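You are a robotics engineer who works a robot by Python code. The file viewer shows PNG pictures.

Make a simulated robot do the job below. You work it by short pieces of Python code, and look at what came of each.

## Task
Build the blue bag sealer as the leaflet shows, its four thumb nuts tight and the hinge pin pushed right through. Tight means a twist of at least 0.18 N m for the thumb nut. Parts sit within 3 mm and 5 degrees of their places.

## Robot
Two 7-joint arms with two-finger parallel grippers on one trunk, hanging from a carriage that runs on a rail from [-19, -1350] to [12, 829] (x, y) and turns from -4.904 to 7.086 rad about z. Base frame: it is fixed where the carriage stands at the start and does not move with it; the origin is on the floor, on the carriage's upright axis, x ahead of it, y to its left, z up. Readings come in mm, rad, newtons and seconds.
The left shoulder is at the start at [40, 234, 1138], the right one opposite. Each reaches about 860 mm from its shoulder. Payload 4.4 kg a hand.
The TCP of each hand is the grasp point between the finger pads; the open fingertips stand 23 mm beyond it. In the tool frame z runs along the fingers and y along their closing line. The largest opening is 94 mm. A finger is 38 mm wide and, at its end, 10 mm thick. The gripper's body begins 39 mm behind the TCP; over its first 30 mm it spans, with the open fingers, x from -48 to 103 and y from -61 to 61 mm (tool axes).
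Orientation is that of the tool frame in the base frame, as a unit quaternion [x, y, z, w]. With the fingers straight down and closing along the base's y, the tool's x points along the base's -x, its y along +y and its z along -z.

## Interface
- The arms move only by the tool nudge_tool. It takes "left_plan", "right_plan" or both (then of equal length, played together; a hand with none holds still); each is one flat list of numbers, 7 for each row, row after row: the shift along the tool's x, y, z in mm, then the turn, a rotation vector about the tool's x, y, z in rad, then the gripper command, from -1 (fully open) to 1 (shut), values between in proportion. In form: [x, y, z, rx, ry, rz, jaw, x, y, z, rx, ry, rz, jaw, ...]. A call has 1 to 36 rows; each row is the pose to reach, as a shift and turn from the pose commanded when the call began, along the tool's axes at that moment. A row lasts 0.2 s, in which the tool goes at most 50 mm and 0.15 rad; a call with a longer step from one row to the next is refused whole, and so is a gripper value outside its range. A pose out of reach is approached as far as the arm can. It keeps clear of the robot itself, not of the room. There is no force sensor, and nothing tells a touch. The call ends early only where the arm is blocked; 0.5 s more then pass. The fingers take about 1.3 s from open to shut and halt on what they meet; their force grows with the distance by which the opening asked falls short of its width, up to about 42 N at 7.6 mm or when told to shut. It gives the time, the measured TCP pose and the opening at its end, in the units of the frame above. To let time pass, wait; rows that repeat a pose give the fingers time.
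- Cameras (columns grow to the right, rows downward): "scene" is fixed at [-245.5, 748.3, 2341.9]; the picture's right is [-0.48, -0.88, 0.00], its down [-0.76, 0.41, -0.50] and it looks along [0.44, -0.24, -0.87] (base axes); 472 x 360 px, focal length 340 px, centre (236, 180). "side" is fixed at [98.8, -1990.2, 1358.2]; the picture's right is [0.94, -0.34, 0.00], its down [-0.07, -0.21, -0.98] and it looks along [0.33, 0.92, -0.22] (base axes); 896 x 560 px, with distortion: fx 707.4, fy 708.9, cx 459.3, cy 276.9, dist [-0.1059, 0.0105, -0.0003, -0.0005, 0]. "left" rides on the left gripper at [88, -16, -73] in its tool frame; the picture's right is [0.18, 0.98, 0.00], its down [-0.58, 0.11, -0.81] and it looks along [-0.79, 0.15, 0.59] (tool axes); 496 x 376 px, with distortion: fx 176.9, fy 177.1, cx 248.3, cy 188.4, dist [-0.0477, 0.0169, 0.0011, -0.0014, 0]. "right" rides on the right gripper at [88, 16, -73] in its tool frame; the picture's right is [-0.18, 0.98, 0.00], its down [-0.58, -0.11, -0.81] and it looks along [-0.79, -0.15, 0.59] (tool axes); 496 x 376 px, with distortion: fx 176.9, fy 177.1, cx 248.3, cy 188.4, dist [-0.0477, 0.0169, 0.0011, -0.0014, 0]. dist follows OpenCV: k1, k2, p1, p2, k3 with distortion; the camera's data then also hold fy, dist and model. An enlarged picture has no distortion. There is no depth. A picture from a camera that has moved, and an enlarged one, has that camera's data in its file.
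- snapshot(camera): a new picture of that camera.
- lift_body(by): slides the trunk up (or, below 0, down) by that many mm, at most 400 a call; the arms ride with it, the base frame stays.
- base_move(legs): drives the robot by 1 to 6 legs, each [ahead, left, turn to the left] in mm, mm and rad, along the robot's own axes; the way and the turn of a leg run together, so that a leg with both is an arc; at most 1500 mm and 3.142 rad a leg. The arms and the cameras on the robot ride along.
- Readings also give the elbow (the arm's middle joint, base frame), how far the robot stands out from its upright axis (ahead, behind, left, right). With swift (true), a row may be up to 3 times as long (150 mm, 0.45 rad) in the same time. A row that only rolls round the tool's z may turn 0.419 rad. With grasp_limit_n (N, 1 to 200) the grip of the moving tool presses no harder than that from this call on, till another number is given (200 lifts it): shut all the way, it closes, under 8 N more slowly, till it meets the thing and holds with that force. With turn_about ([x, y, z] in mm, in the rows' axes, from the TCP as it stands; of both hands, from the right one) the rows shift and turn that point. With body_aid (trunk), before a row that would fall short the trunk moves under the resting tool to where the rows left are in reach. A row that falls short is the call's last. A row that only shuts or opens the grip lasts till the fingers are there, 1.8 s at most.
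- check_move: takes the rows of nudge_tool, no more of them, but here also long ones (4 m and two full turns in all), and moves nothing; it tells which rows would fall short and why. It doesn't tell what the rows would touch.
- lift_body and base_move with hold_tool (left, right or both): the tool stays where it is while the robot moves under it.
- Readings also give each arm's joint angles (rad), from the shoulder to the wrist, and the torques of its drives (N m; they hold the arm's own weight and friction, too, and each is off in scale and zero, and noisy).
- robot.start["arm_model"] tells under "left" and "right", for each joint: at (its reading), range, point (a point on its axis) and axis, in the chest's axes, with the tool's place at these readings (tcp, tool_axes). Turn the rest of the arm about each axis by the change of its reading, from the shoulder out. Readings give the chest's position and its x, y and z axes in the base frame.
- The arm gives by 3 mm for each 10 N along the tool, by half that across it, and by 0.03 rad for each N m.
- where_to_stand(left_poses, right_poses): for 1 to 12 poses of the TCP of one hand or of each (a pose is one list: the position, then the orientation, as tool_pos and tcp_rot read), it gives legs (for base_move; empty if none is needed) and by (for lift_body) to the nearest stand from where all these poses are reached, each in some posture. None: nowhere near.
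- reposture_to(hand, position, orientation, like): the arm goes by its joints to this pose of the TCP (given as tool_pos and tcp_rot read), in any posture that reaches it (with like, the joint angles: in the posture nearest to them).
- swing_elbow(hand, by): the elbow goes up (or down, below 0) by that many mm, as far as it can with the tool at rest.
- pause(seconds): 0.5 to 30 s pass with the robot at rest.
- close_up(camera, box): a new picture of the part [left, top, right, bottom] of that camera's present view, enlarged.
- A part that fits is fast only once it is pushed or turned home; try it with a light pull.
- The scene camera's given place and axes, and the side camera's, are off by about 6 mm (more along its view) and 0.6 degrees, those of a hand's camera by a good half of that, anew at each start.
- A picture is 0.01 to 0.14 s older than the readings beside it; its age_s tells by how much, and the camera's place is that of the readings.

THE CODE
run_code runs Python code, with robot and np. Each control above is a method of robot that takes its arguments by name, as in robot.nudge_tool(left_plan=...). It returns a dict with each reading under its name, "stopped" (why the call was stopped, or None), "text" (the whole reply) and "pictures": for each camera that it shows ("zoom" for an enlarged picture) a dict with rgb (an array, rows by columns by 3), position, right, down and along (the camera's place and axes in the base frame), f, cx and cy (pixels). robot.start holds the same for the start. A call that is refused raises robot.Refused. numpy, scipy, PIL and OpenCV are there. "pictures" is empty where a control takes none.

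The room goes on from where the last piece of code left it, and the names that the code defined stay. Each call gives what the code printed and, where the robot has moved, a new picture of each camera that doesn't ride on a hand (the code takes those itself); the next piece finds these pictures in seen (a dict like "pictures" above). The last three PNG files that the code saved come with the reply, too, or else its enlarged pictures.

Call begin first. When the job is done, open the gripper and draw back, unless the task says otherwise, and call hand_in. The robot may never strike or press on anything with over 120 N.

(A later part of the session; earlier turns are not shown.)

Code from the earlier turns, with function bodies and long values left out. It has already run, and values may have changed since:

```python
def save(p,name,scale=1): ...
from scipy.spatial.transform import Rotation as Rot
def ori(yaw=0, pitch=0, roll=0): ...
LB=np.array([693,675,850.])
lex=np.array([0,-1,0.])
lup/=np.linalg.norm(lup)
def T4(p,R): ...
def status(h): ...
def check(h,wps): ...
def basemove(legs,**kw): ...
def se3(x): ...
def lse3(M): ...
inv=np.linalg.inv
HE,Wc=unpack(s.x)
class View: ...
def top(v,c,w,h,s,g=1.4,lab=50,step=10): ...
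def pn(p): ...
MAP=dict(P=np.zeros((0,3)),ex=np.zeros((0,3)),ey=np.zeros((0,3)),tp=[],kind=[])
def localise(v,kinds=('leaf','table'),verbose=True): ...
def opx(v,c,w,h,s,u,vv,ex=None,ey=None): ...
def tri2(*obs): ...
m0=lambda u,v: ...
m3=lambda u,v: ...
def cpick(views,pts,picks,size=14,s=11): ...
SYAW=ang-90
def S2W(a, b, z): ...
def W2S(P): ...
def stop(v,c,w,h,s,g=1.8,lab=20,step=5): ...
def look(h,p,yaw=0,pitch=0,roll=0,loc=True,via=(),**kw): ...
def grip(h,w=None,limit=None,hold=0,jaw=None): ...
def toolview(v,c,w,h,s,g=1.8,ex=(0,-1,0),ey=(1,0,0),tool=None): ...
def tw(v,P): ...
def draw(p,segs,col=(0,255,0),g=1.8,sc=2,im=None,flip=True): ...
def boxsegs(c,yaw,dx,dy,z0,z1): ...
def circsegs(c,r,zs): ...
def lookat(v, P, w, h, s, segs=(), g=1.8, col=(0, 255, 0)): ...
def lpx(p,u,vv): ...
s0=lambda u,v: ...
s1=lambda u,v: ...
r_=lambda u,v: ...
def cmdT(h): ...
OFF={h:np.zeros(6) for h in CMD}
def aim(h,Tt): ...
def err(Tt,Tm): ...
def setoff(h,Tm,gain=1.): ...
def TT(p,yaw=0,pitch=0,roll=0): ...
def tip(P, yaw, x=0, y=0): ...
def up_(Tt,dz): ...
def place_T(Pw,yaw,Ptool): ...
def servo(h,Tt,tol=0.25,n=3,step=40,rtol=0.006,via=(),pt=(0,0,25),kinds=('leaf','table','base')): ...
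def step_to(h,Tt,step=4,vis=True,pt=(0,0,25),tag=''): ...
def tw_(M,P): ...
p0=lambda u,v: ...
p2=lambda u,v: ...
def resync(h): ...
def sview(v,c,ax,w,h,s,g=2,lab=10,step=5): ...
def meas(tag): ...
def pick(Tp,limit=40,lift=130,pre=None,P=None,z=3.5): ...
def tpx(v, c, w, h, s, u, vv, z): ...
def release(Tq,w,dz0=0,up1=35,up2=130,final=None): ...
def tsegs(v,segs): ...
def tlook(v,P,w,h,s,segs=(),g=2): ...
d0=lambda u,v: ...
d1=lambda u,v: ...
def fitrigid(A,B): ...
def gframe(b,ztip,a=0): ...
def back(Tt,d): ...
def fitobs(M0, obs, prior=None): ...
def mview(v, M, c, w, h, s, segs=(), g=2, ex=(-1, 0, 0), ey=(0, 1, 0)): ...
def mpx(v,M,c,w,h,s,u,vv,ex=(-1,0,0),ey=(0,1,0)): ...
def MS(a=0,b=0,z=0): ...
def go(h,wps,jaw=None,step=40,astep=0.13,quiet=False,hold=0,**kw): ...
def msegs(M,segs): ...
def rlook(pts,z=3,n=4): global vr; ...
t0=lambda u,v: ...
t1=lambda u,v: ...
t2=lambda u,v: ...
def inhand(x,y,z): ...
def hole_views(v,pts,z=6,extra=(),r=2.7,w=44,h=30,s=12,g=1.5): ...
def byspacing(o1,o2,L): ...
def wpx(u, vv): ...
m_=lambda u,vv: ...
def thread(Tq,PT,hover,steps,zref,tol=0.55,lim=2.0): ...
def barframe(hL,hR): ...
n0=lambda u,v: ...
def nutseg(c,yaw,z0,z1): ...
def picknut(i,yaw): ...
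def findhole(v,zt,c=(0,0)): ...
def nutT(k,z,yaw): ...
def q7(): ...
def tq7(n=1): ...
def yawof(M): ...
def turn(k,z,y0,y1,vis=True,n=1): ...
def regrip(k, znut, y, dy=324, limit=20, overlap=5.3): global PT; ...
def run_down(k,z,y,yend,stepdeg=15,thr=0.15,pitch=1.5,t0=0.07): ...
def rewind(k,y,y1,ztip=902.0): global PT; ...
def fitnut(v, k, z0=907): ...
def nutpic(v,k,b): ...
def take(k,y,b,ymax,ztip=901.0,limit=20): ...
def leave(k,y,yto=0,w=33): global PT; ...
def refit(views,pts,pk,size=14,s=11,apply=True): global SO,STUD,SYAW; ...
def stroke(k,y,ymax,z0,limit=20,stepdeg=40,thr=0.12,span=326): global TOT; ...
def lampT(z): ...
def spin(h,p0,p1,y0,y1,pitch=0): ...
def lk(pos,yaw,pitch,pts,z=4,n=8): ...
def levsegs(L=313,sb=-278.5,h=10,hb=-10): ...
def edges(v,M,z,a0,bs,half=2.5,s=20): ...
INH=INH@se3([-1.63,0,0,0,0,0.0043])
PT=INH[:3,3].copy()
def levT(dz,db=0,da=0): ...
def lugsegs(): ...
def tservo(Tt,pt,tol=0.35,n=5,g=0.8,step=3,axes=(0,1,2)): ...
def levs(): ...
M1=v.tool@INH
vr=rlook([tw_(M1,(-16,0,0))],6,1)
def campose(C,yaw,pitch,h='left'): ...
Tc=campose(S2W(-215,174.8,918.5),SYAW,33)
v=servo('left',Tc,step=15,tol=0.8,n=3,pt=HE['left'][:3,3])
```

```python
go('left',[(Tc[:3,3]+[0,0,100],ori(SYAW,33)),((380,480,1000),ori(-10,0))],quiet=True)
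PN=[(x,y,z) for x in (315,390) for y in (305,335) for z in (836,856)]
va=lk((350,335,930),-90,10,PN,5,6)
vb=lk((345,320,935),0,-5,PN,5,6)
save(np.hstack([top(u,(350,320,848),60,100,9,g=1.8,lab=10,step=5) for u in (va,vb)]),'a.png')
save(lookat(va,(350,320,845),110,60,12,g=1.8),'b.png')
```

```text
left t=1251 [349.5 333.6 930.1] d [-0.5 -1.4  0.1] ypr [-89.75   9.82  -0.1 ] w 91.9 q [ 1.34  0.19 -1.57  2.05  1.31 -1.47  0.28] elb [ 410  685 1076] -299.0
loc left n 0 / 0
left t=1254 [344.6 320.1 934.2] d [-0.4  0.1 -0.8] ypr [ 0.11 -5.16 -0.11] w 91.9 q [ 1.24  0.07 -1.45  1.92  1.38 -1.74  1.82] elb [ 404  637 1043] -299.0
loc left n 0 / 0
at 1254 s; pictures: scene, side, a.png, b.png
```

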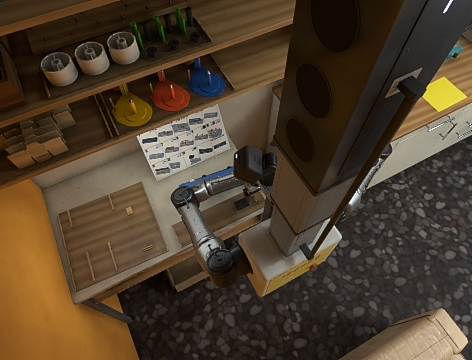

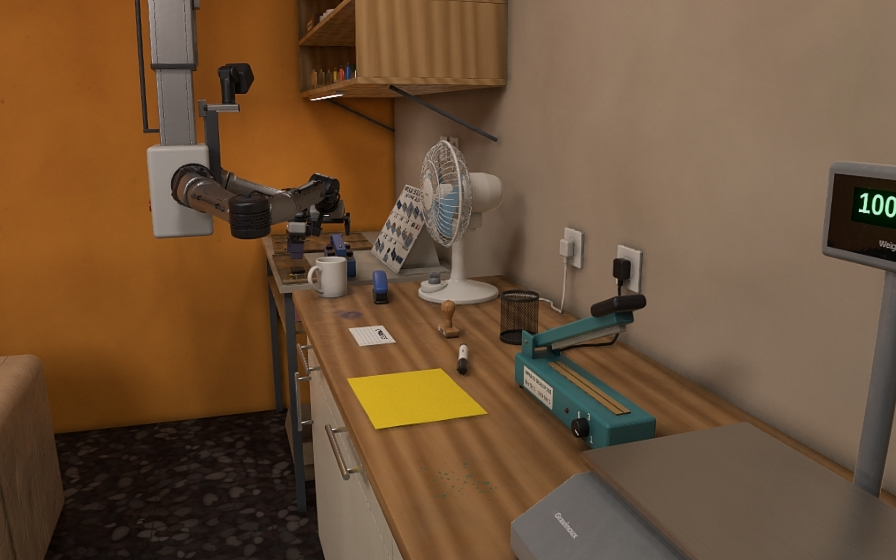

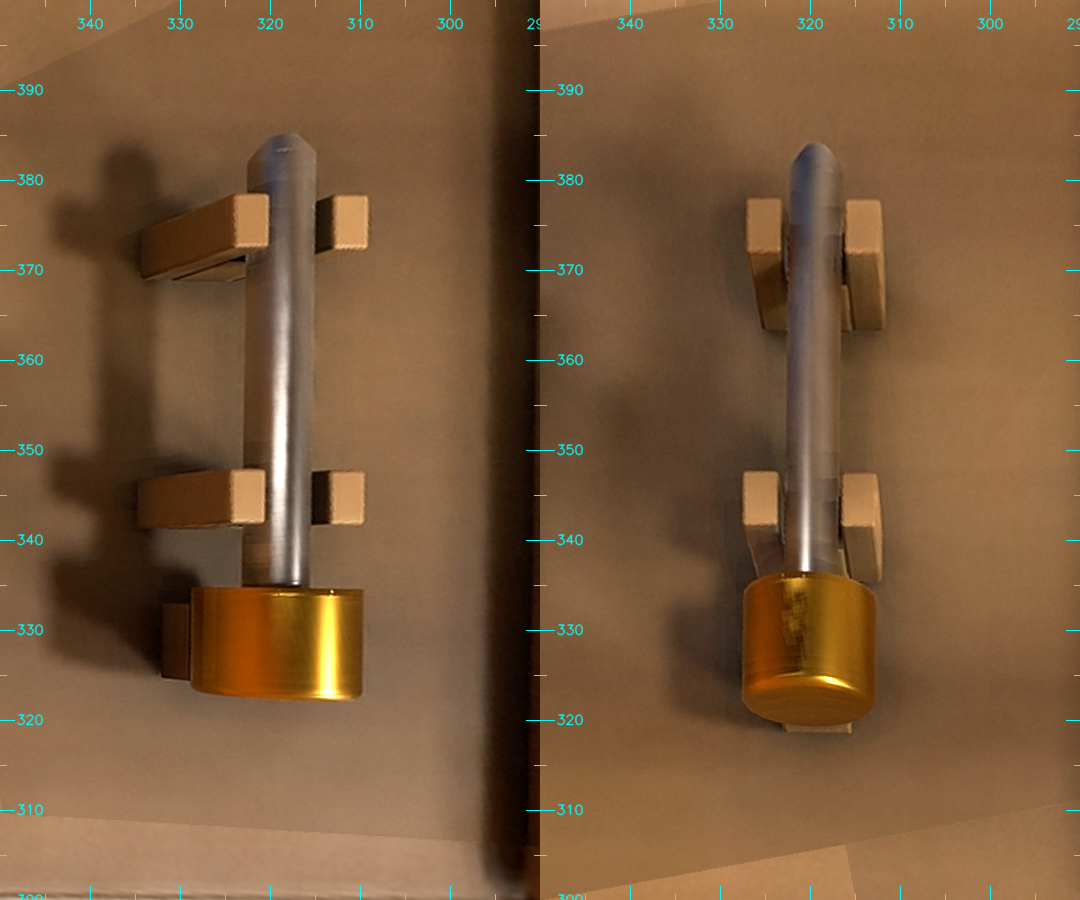

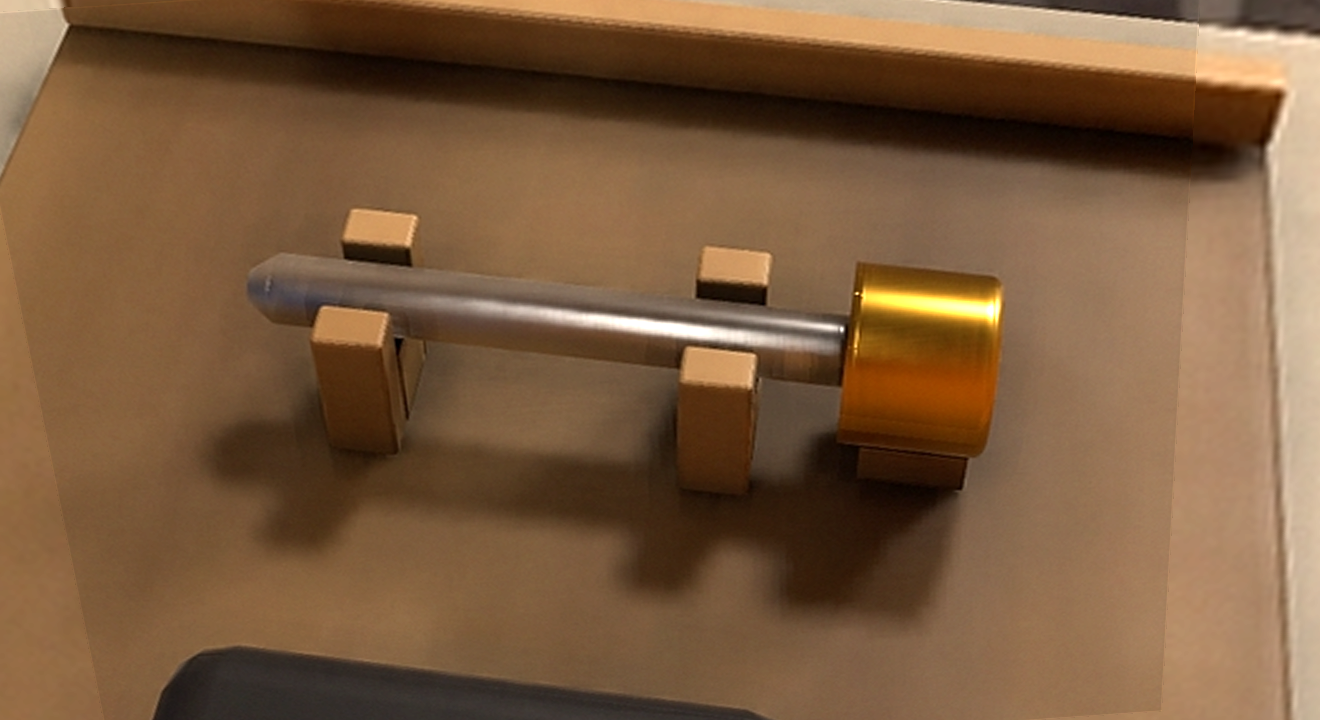

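```python
nl=np.cross(lex,lup); nl/=np.linalg.norm(nl); nl*=-np.sign(nl[0]); print(lex,lup,nl,LB)
# pin frame: origin at shoulder, x toward tip, z up
PINH=T4([-20.5,0,15],Rot.from_matrix(np.array([[-1,0,0],[0,1,0],[0,0,-1.]])))
def pinM(d,db=0,dz=0): return MS(21.6+d,174.5+db,918.75+dz)@T4([0,0,0],Rot.from_euler('z',180,degrees=True))
Ti=pinM(56)@inv(PINH); print(Ti[:3,3],yawof(Ti))
for p in [(113,y,z) for y in (-45,15) for z in (-65,-110)]+[(103,-61,-39),(103,61,-39),(103,61,-69)]:
    P=tw_(Ti,p); print(p,P.round(),'dist',round((P-LB)@nl,1),'in leaflet',round((P-LB)@lex),round((P-LB)@lup))
ta=tri2(opx(va,(350,320,848),60,100,9,288,134),opx(vb,(350,320,848),60,100,9,816-540,143)); print(ta)
print(tri2(opx(va,(350,320,848),60,100,9,251,221),opx(vb,(350,320,848),60,100,9,764-540,225)))
```

```text
[ 0. -1.  0.] [0.48 0.   0.88] [-0.88  0.    0.48] [693. 675. 850.]
[626.67 594.02 933.75] -186.5610537209273
(113, -45, -65) [744. 626. 999.] dist 26.2 in leaflet 49 155
(113, -45, -110) [ 744.  626. 1044.] dist 47.7 in leaflet 49 195
(113, 15, -65) [737. 566. 999.] dist 32.2 in leaflet 109 152
(113, 15, -110) [ 737.  566. 1044.] dist 53.7 in leaflet 109 191
(103, -61, -39) [736. 643. 973.] dist 20.9 in leaflet 32 128
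(103, 61, -39) [722. 522. 973.] dist 33.1 in leaflet 153 122
(103, 61, -69) [ 722.  522. 1003.] dist 47.5 in leaflet 153 148
(array([384.24, 319.1 , 848.8 ]), array([0.6, 0.6]))
(array([374.06, 324.62, 850.57]), array([0.68, 0.68]))
at 1254 s; pictures: none, as the robot has not moved
```

```python
Pl=MAP['P'][np.array(MAP['kind'])=='leaf']; d=(Pl-LB)@nl; print(d.min(),d.mean(),d.max())
MP=T4([334.6,320.0,848.8],Rot.from_euler('z',-0.85,degrees=True))
def pinsegs():
    an=np.linspace(0,2*np.pi,33); o=[np.c_[np.full(33,x),r*np.cos(an),r*np.sin(an)] for x,r in ((-12,7.25),(0,7.25),(47.5,3),(50,1.2))]
    return o+[np.array([[0,s*3,0],[47.5,s*3,0],[50,s*1.2,0]]) for s in (-1,1)]
grip('left',26); Tp=MP@inv(PINH); print(Tp[:3,3])
v=servo('left',up_(Tp,22),via=[aim('left',up_(Tp,70))],step=15,tol=0.6,n=3,pt=PINH[:3,3])
v.at(tw_(MP,(10,0,0)),4)
save(mview(v,MP,(15,0,0),50,90,10,pinsegs(),ex=(0,-1,0),ey=(-1,0,0)),'a.png'); print(lse3(inv(Tp)@v.tool))
```

```text
-0.14548430744849924 3.7199168449107 7.906398719568653
left width 26.2
[314.1 320.3 863.8]
servo left n 0 err [ 1.38 -0.14  1.07] [ 1.8  3.3 -2.1] w 26.2
servo left n 0 err [-0.98  1.2  -1.21] [ 1.1  2.6 -2.8] w 26.2
servo left n 0 err [-0.45  0.04 -0.78] [ 1.3  2.  -2.1] w 26.2
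[ -0.42  -0.06 -22.74   0.    -0.    -0.  ]
at 1258 s; pictures: scene, side, a.png
```

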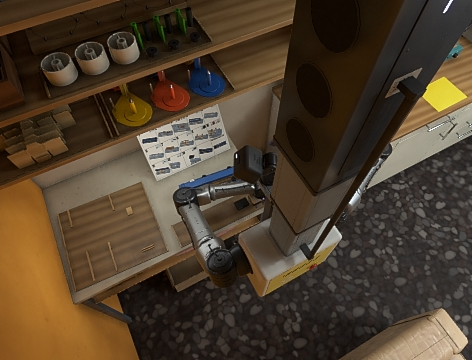

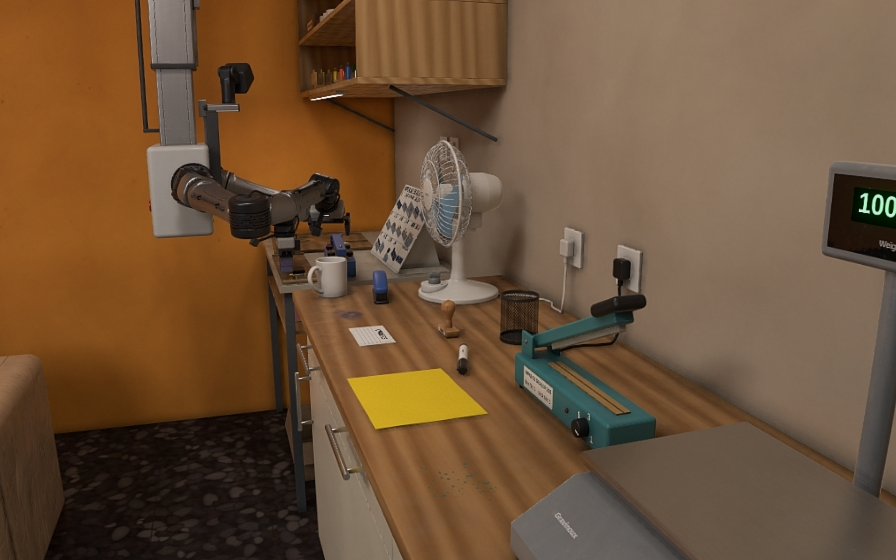

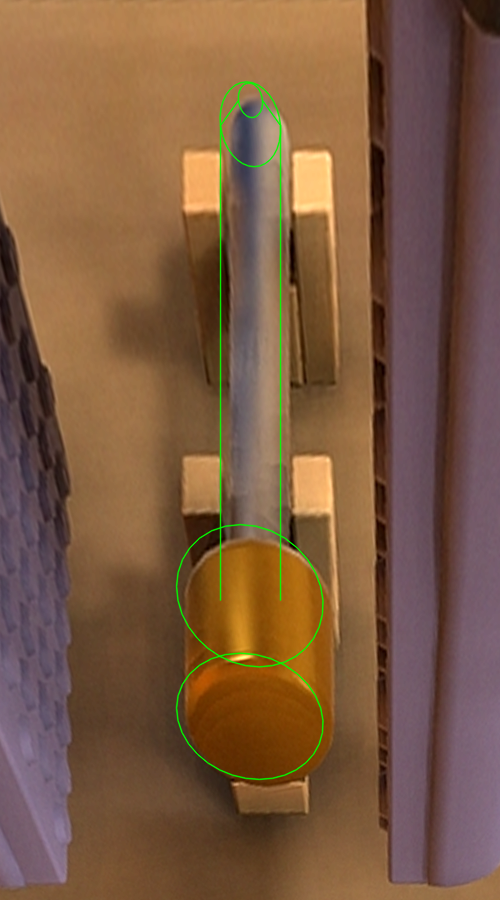

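```python
MP=MP@se3([-1.0,-0.85,0,0,0,0]); Tp=MP@inv(PINH)
go('left',[aim('left',Tp)+(5,)],hold=1,quiet=True)
grip('left',None,limit=60,hold=1)
v0=View('left'); v0.at(tw_(MP,(10,0,0)),4); print(lse3(inv(Tp)@v0.tool)*[1,1,1,1e3,1e3,1e3])
go('left',[aim('left',up_(Tp,12))+(4,),aim('left',up_(Tp,60))+(15,)],hold=1)
v1=View('left'); v1.at(tw_(v1.tool@PINH,(10,0,0)),4)
save(np.hstack([mview(u,u.tool@PINH,(15,0,0),50,90,10,pinsegs(),ex=(0,-1,0),ey=(-1,0,0)) for u in (v0,v1)]),'a.png')
```

```text
left width 12.8
[-0.14 -1.35  0.43 -1.06  2.4   2.96]
left t=1263 [312.3 319.2 923.7] d [-0.21 -1.32 -0.33] ypr [-1.03 -0.23  0.11] w 13.4 q [ 1.29  0.06 -1.56  2.02  1.32 -1.69  1.94] elb [ 407  631 1056] -299.0
at 1263 s; pictures: scene, side, a.png
```

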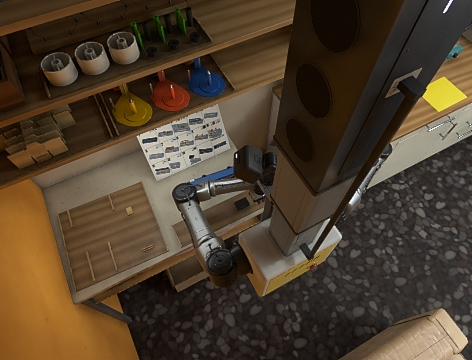

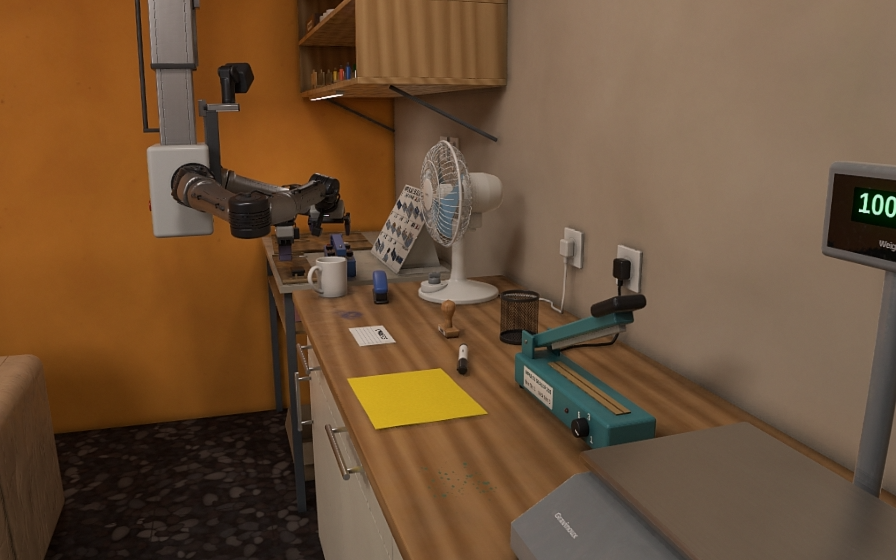

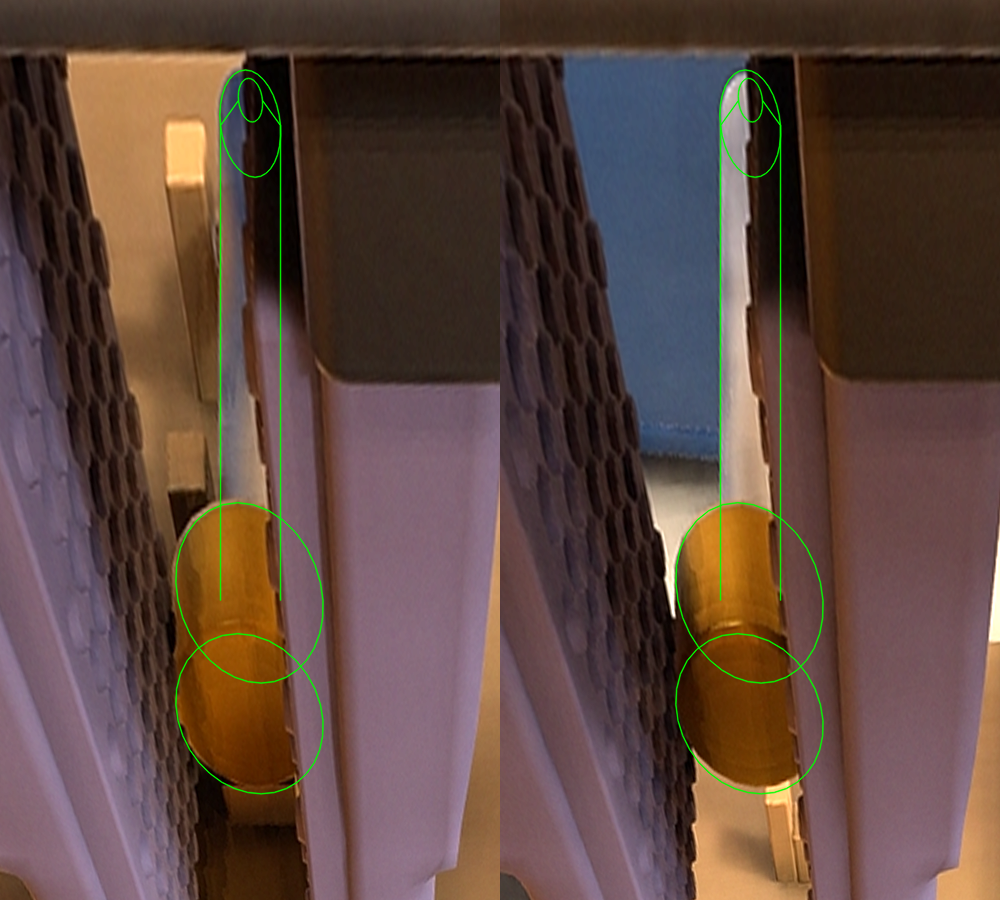

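```python
A=np.c_[Pl[:,1],Pl[:,2],np.ones(len(Pl))]; cf=np.linalg.lstsq(A,Pl[:,0],rcond=None)[0]; print(cf,np.abs(A@cf-Pl[:,0]).max())
def leafgap(T):
    P=np.array([tw_(T,p) for p in [(113,y,z) for y in (-45,15) for z in (-65,-110)]+[(103,-61,-39),(103,61,-39)]]); return ((np.c_[P[:,1],P[:,2],np.ones(6)]@cf-P[:,0])*0.88).round(1)
print(leafgap(Ti))
go('left',[((330,340,1000),ori(-1)),((520,560,1030),ori(-1))],quiet=True)
spin('left',(520,560,1030),(560,590,1030),-1,SYAW-180)
v=servo('left',up_(Ti,45),step=15,tol=0.8,n=1,pt=PINH[:3,3])
Tr=campose((640,320,985),105,30,'right'); print(Tr[:3,3])
check('right',[((520,300,1040),ori(90,32)),(Tr[:3,3],ori(105,30))])
```

```text
[  0.     0.58 190.35] 3.751665644813329e-12
[23.8 46.7 29.6 52.5 17.8 29.6]
left t=1271 [ 560.2  590.  1030.5] d [0.2 0.  0.5] ypr [173.46  -0.     0.  ] w 13.4 q [ 1.48  0.65 -1.36  1.67  1.51 -1.73 -2.25] elb [ 362  844 1142] -299.0
servo left n 22 err [0.53 0.25 0.57] [ 2.4 -5.4  4.1] w 13.4
[629.21 431.14 967.44]
every row is in reach
at 1273 s; pictures: scene, side, 3442_zoom.png, 3443_zoom.png
```

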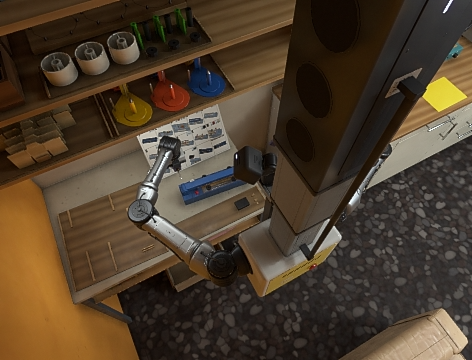

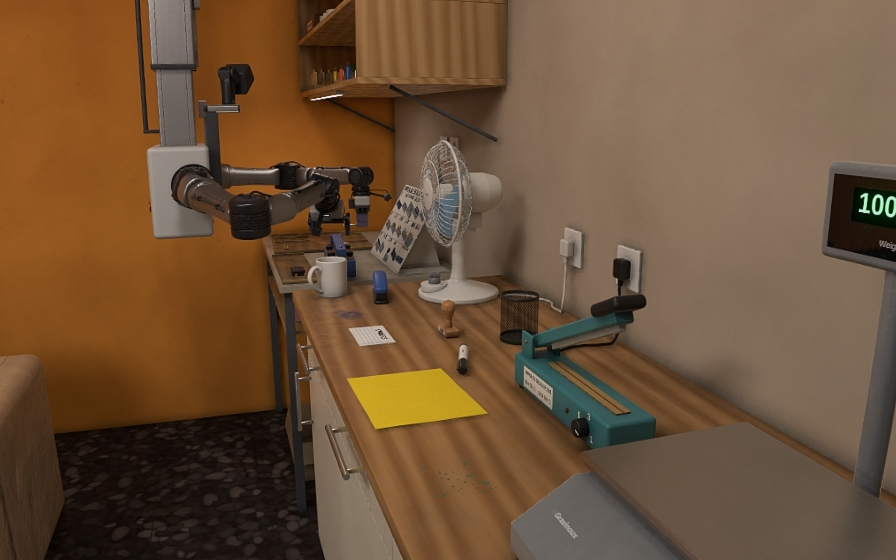

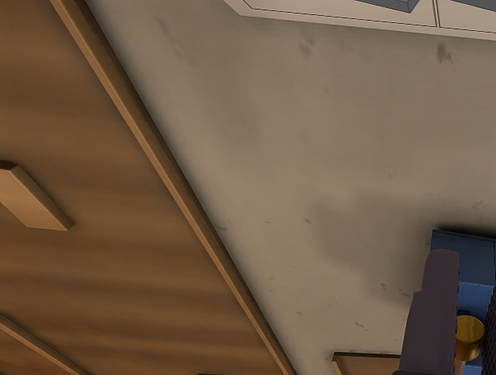

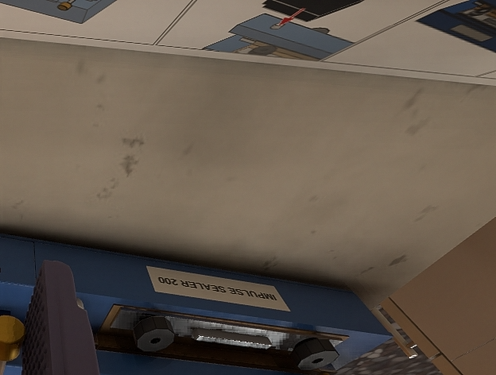

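```python
go('right',[((520,300,1040),ori(90,32)),(Tr[:3,3]+[0,-10,25],ori(105,30))],hold=2)
PTIP=tw_(PINH,(50,0,0))
def pinT(d,db=0,dz=0): return pinM(d,db,dz)@inv(PINH)
v=servo('left',pinT(57),step=8,tol=0.6,n=3,pt=PTIP)
vr=View('right'); localise(vr); vr.more([S2W(21.6,174.5,918.7),S2W(90,174.5,918.7)],6,3)
def holesegs():
    an=np.linspace(0,2*np.pi,33); return [np.c_[np.full(33,21.6),174.5+r*np.cos(an),918.75+r*np.sin(an)] for r in (3.7,11.8)]
Mn=v.tool@PINH; v.at(S2W(25,174.5,915),6)
save(lookat(vr,S2W(55,174.5,920),100,50,14,msegs(Mn,pinsegs())+msegs(MS(),holesegs()),g=2.2),'a.png')
save(lookat(v,S2W(32,174.5,915),40,40,18,msegs(Mn,pinsegs())+msegs(MS(),holesegs()),g=2.2),'b.png')
```

```text
right t=1276 [629.6 420.8 991.3] d [ 0.39 -0.34 -1.14] ypr [104.81  29.79   0.27] w 93.8 q [ 1.38  0.22 -1.28  1.11  1.72 -1.42 -0.99] elb [ 412  118 1098] -295.0
servo left n 19 err [ 1.17  0.47 -0.99] [ 2.6 -4.2  5.3] w 13.4
servo left n 18 err [-0.98 -0.52  0.47] [ 2.7 -4.6  4.8] w 13.4
servo left n 17 err [ 0.08 -0.3  -0.09] [-5.3  0.6 -4.2] w 13.4
loc right n 41 / 41 leaf 33 corr [ 0.2  0.7 -0.3 -0.1 -2.   0. ] sd [0.05 0.06 0.04] med 0.03
at 1278 s; pictures: scene, side, a.png, b.png
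```

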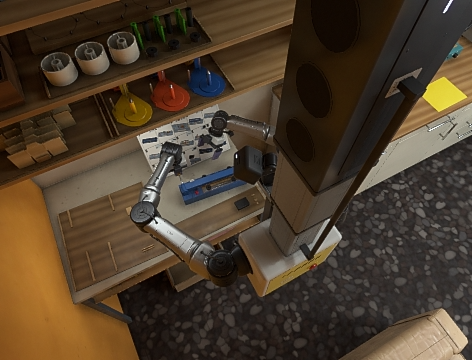

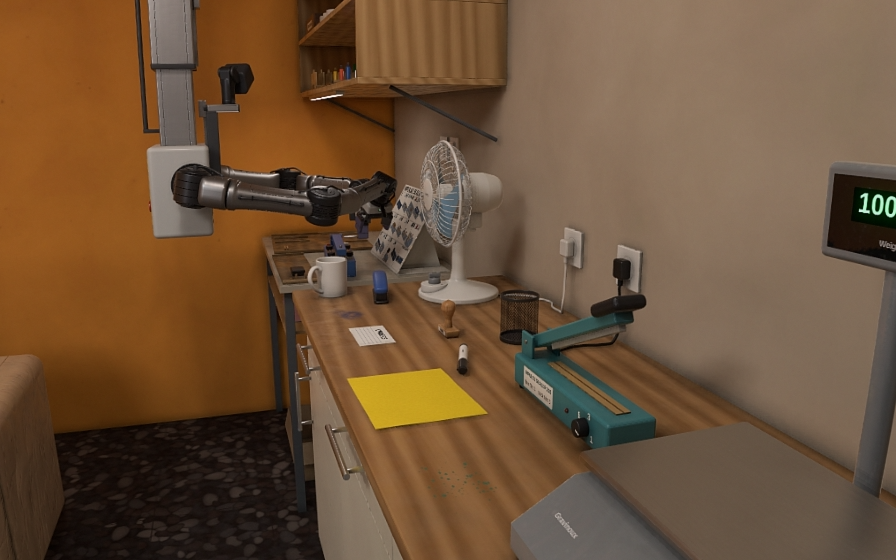

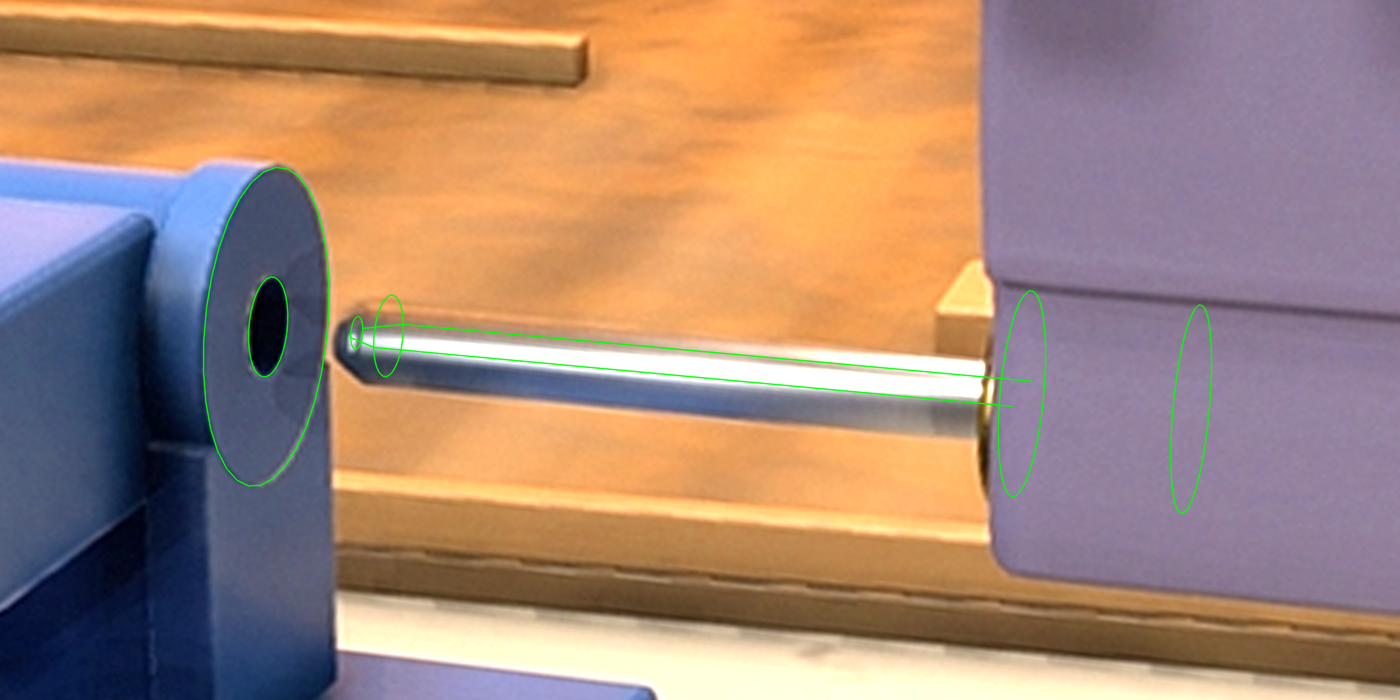

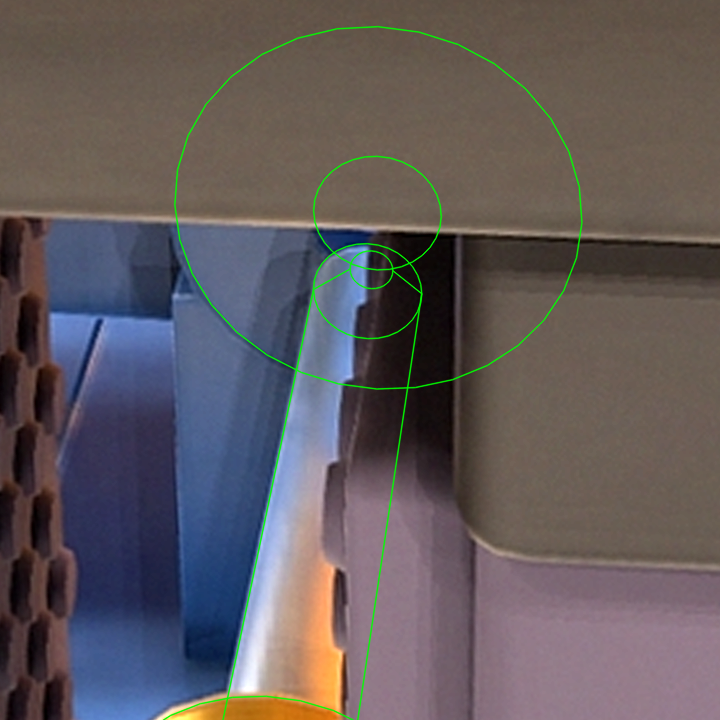

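```python
PINH=PINH@se3([1.3,0,-0.33,0,0.004,0]); PTIP=tw_(PINH,(50,0,0))
DB,DZ=0.3,-0.15
v=tservo(pinT(52.5,DB,DZ),PTIP,tol=0.4,axes=(1,2),n=5)
def pinstep(d):
    v=step_to('left',pinT(d,DB,DZ),step=2,pt=PTIP,tag='d=%.0f'%d); return v,W2S(tw(v,PTIP))[0]+50-21.6-d
for d in (49,46,43,40,36):
    v,lag=pinstep(d)
    if lag>1.6: print('resisted'); break
vr=rlook([S2W(21.6,174.5,918.7),S2W(70,174.5,918.7)],6,3); Mn=v.tool@PINH
save(lookat(vr,S2W(35,174.5,920),100,50,14,msegs(Mn,pinsegs())+msegs(MS(),holesegs()),g=2.2),'a.png')
```

```text
tservo n 16 err(abz) [0.97 0.67 0.42] [-4.7  4.1 -3.1]
tservo n 17 err(abz) [ 0.59 -0.31 -0.42] [-4.5  3.9 -3.9]
tservo n 17 err(abz) [-0.13 -0.19  0.44] [-4.7  3.6 -3.9]
tservo n 17 err(abz) [-0.03 -0.36  0.14] [-4.6  3.8 -3.9]
d=49 z aim 918.6 off [ 0.43 -0.25 -0.16] [ 4.7 -4.1  3. ] n 17 w 13.4 tq [22.3  0.4  8.   0.2  0.1 -0.1  0.1]
d=46 z aim 918.6 off [0.47 0.4  0.47] [ 4.2 -4.3  5.3] n 16 w 13.4 tq [22.5  1.3  7.8  0.7 -0.1 -0.1  0.1]
d=43 z aim 918.6 off [0.19 0.4  0.36] [ 4.6 -4.3  4.8] n 13 w 13.4 tq [22.2  0.4  7.8  0.1  0.  -0.2  0.1]
d=40 z aim 918.6 off [0.35 0.29 0.25] [ 5.  -4.2  4.2] n 13 w 13.4 tq [22.1  0.4  8.   0.2  0.1 -0.1  0.1]
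d=36 z aim 918.6 off [0.27 0.24 0.18] [ 4.9 -4.6  3.5] n 11 w 13.4 tq [22.   1.   7.9  0.8 -0.  -0.1  0.1]
at 1284 s; pictures: scene, side, a.png
```

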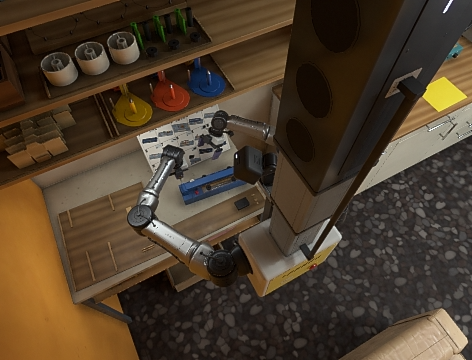

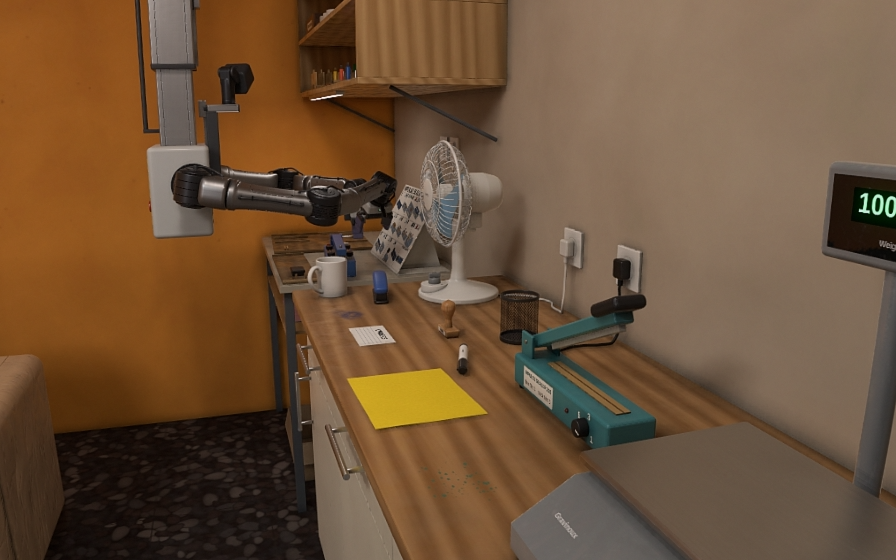

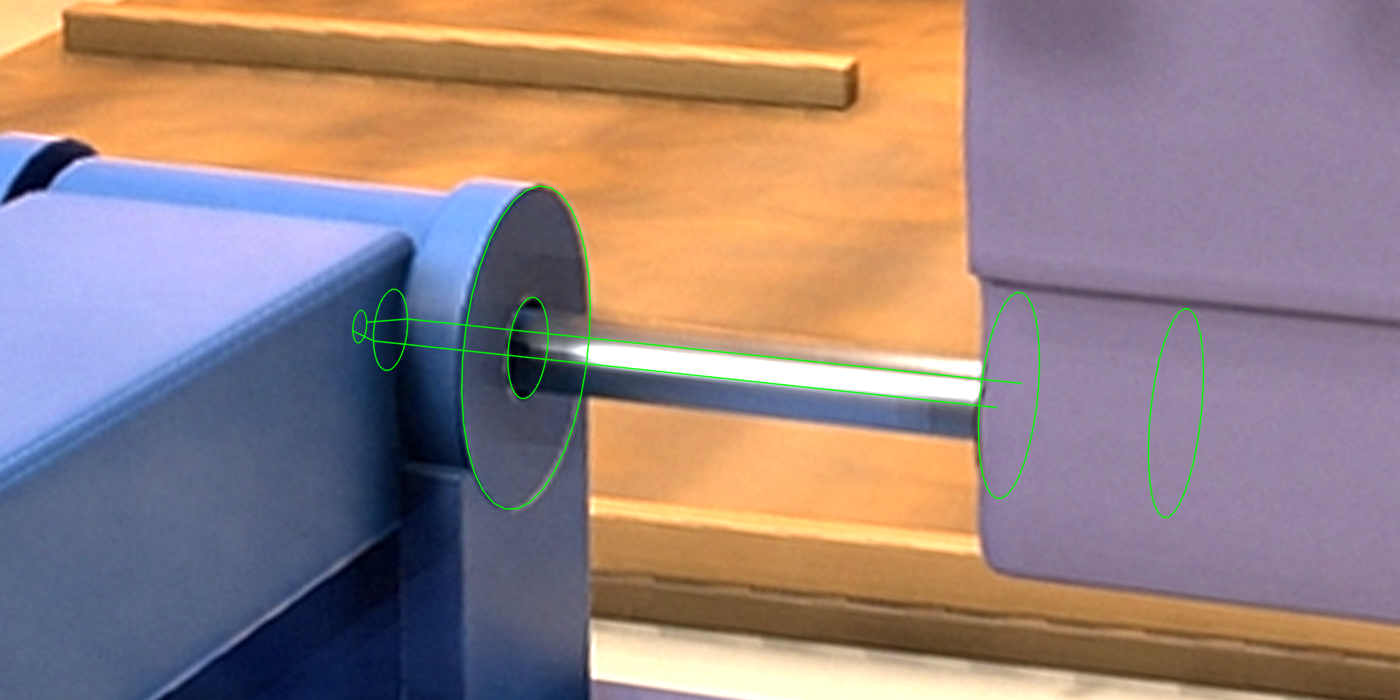

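```python
for d in (30,24,18,14,11,8,5,3):
    v,lag=pinstep(d)
    if lag>1.6: print('resisted'); break
vr=rlook([S2W(21.6,174.5,918.7),S2W(-25,174.5,918.7)],6,3); Mn=v.tool@PINH
save(lookat(vr,S2W(10,174.5,920),100,50,14,msegs(Mn,pinsegs())+msegs(MS(),holesegs()),g=2.2),'a.png')
v.at(S2W(25,174.5,915),6)
save(lookat(v,S2W(28,174.5,915),40,40,18,msegs(Mn,pinsegs()[:2])+msegs(MS(),holesegs()),g=2.2),'b.png')
```

```text
d=30 z aim 918.6 off [ 1.13 -0.2  -0.06] [ 5.3 -5.   3.8] n 9 w 13.4 tq [21.8 -0.2  8.   0.3  0.1 -0.1  0.1]
d=24 z aim 918.6 off [-0.13 -0.15  0.7 ] [1.9 3.1 1.4] n 9 w 13.4 tq [22.1  0.7  8.5  0.5  0.1  0.   0.1]
d=18 z aim 918.6 off [-0.12  0.33  0.75] [1.  4.7 4.2] n 8 w 13.4 tq [22.8  0.5  8.3  0.9  0.  -0.2  0.2]
d=14 z aim 918.6 off [0.23 0.15 1.13] [0.5 0.6 4.1] n 8 w 13.4 tq [22.3  1.7  8.5  0.4  0.1 -0.6  0.1]
d=11 z aim 918.6 off [0.29 0.22 1.11] [0.9 0.1 3.5] n 8 w 13.4 tq [21.9  1.9  8.6  0.5  0.1 -0.5  0.1]
d=8 z aim 918.6 off [0.63 0.22 1.11] [1.1 3.3 3.3] n 8 w 13.4 tq [22.3  1.6  8.4  0.6 -0.1 -0.2  0.1]
d=5 z aim 918.6 off [0.54 0.18 0.95] [2.3 4.5 3.4] n 8 w 13.4 tq [21.2  0.8  8.2  0.6  0.  -0.1  0.1]
d=3 z aim 918.6 off [0.77 0.36 0.8 ] [1.2 4.6 3. ] n 8 w 13.4 tq [20.7  1.5  8.   0.5  0.  -0.2  0.1]
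at 1292 s; pictures: scene, side, a.png, b.png
```

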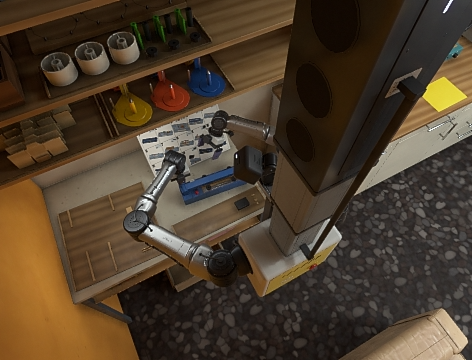

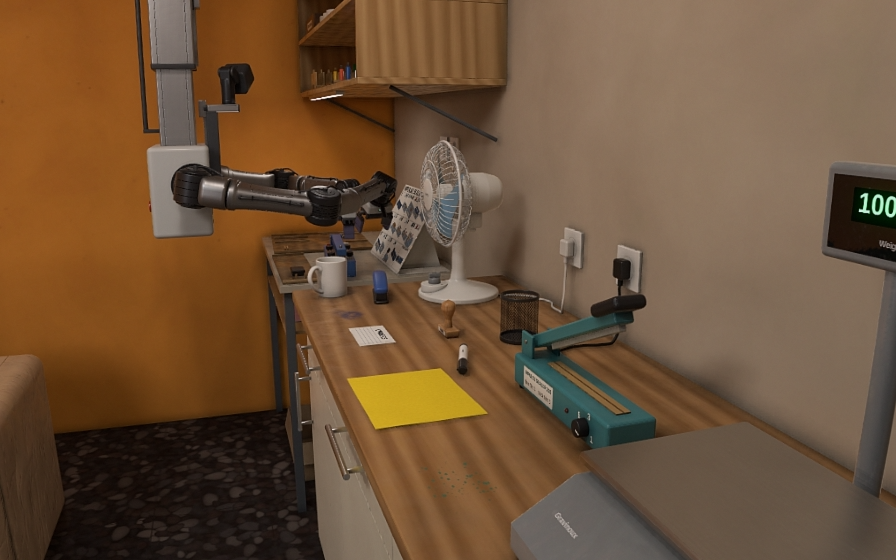

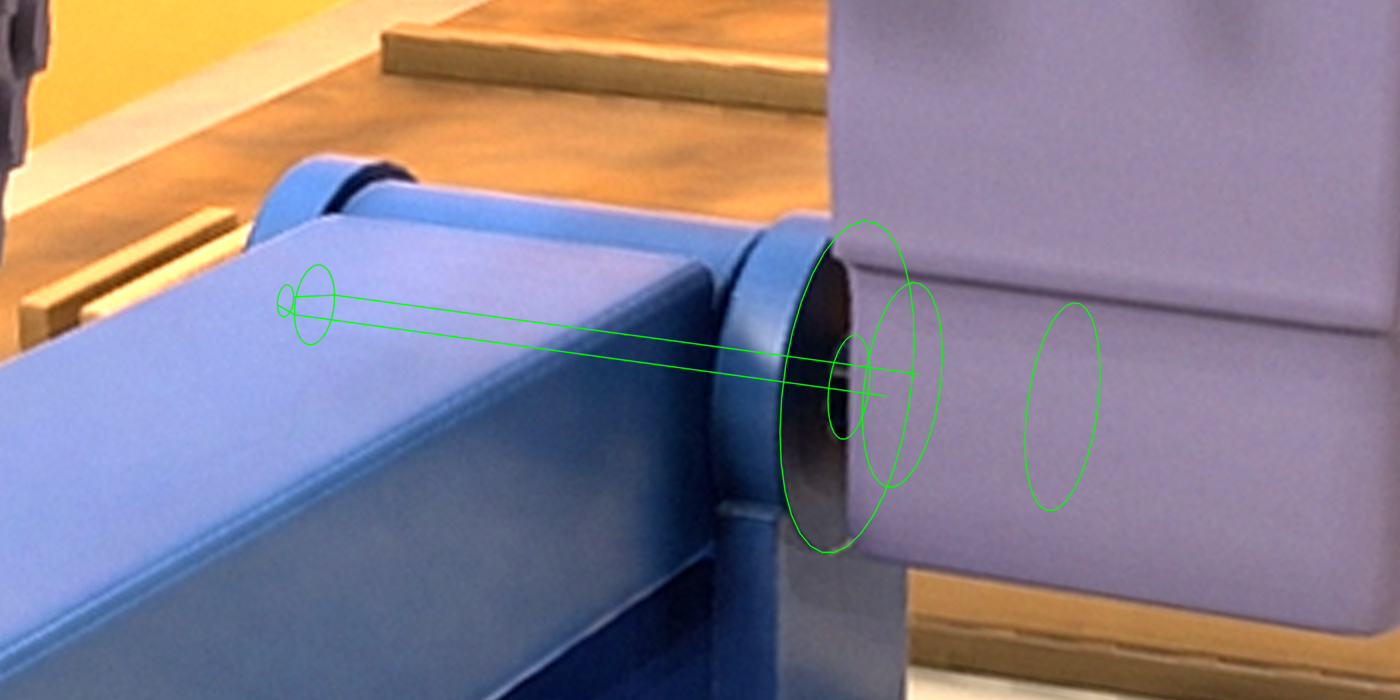

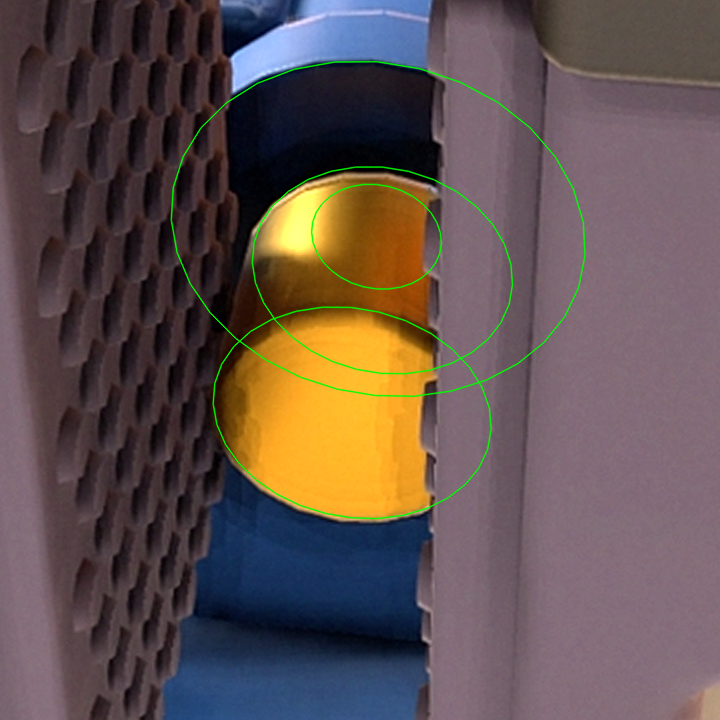

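```python
DZ=-0.7
ims=[]
for d in (1.5,0,-1,-2):
    v,lag=pinstep(d); print('   gap',round(lag+d,2))
    vr=rlook([S2W(21.6,174.5,918.7)],6,1); ims.append(lookat(vr,S2W(18,174.5,918),24,36,16,msegs(MS(),holesegs()),g=2.4))
save(np.hstack(ims),'a.png')
```

```text
d=2 z aim 918.0 off [0.42 0.26 1.27] [0.8 4.4 3.6] n 8 w 13.4 tq [20.4  1.8  7.9  0.1 -0.  -0.4  0. ]
   gap 1.92
d=0 z aim 918.0 off [1.05 0.31 1.34] [1.2 5.  3.4] n 8 w 13.4 tq [20.8  1.7  7.8  0.  -0.  -0.4  0. ]
   gap 1.05
d=-1 z aim 918.0 off [1.2  0.31 1.33] [0.9 4.4 4. ] n 8 w 13.4 tq [20.7  1.6  7.7  0.2 -0.  -0.3  0.1]
   gap 0.2
d=-2 z aim 918.0 off [2.08 0.27 1.21] [2.  2.2 3.3] n 8 w 13.4 tq [20.2  0.3  7.7  1.1  0.4 -0.4  0.1]
   gap 0.08
at 1294 s; pictures: scene, side, a.png
```

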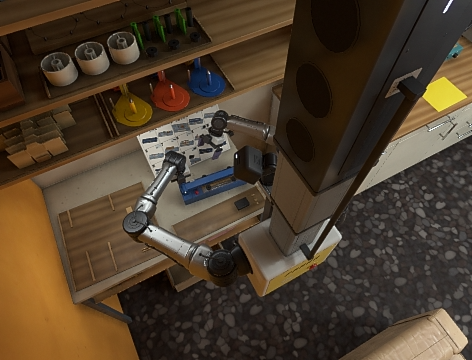

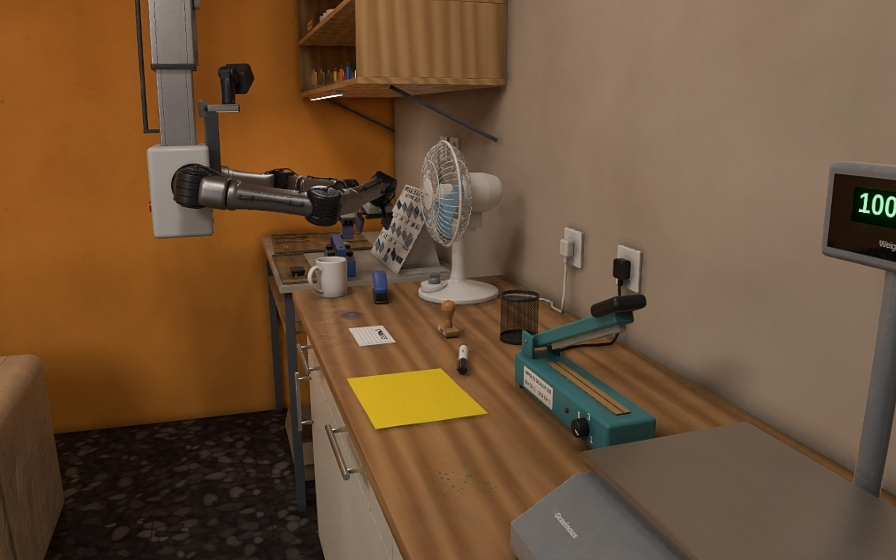

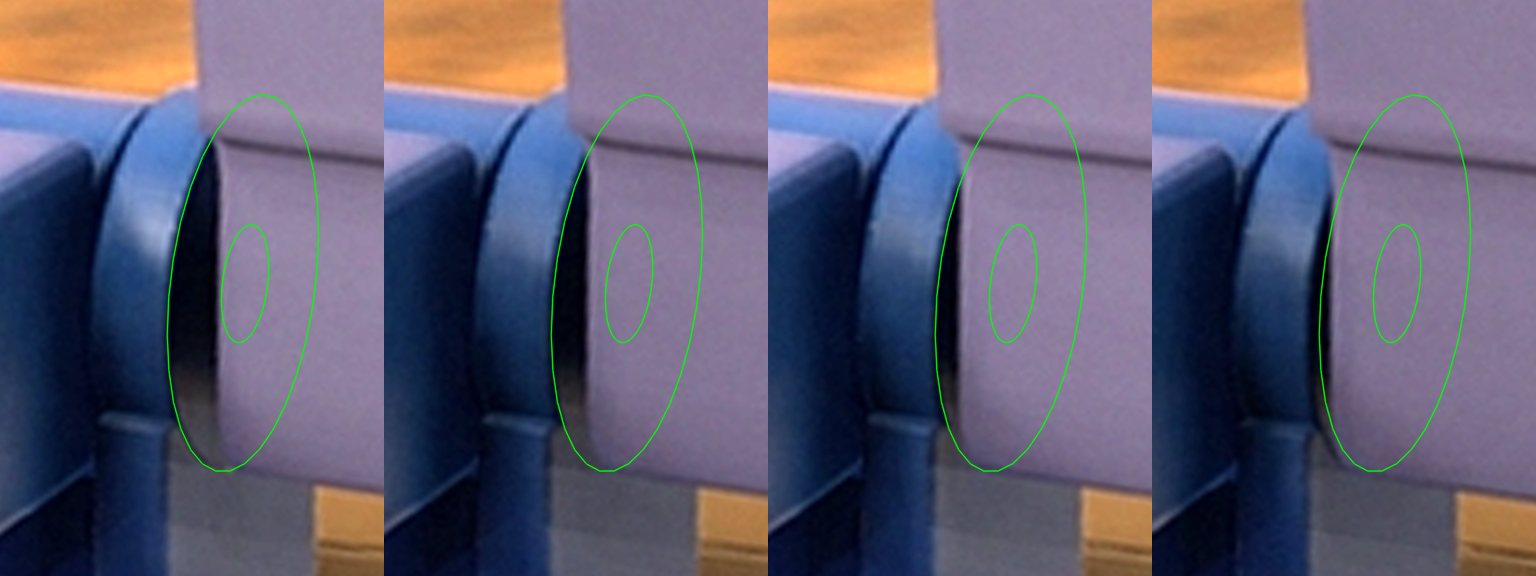

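```python
ims=[]
for d in (0,1.2,2.4):
    v,lag=pinstep(d); print('   gap',round(lag+d,2))
    vr=rlook([S2W(21.6,174.5,918.7)],6,1); ims.append(lookat(vr,S2W(18,174.5,918),24,36,16,msegs(MS(),holesegs()),g=2.4))
save(np.hstack(ims),'a.png')
```

```text
d=0 z aim 918.0 off [ 0.65 -0.32  0.66] [2.3 2.7 2.9] n 8 w 13.4 tq [20.2  0.6  7.6  0.4 -0.1  0.   0.1]
   gap 0.65
d=1 z aim 918.0 off [ 0.66 -0.52  1.23] [2.4 1.3 2.4] n 8 w 13.4 tq [20.7  1.1  8.   0.9  0.   0.1  0.1]
   gap 1.86
d=2 z aim 918.0 off [ 0.68 -0.14  0.9 ] [1.9 2.4 3.2] n 8 w 13.4 tq [21.3  0.3  8.1  0.4 -0.  -0.1  0.1]
   gap 3.08
at 1296 s; pictures: scene, side, a.png
```

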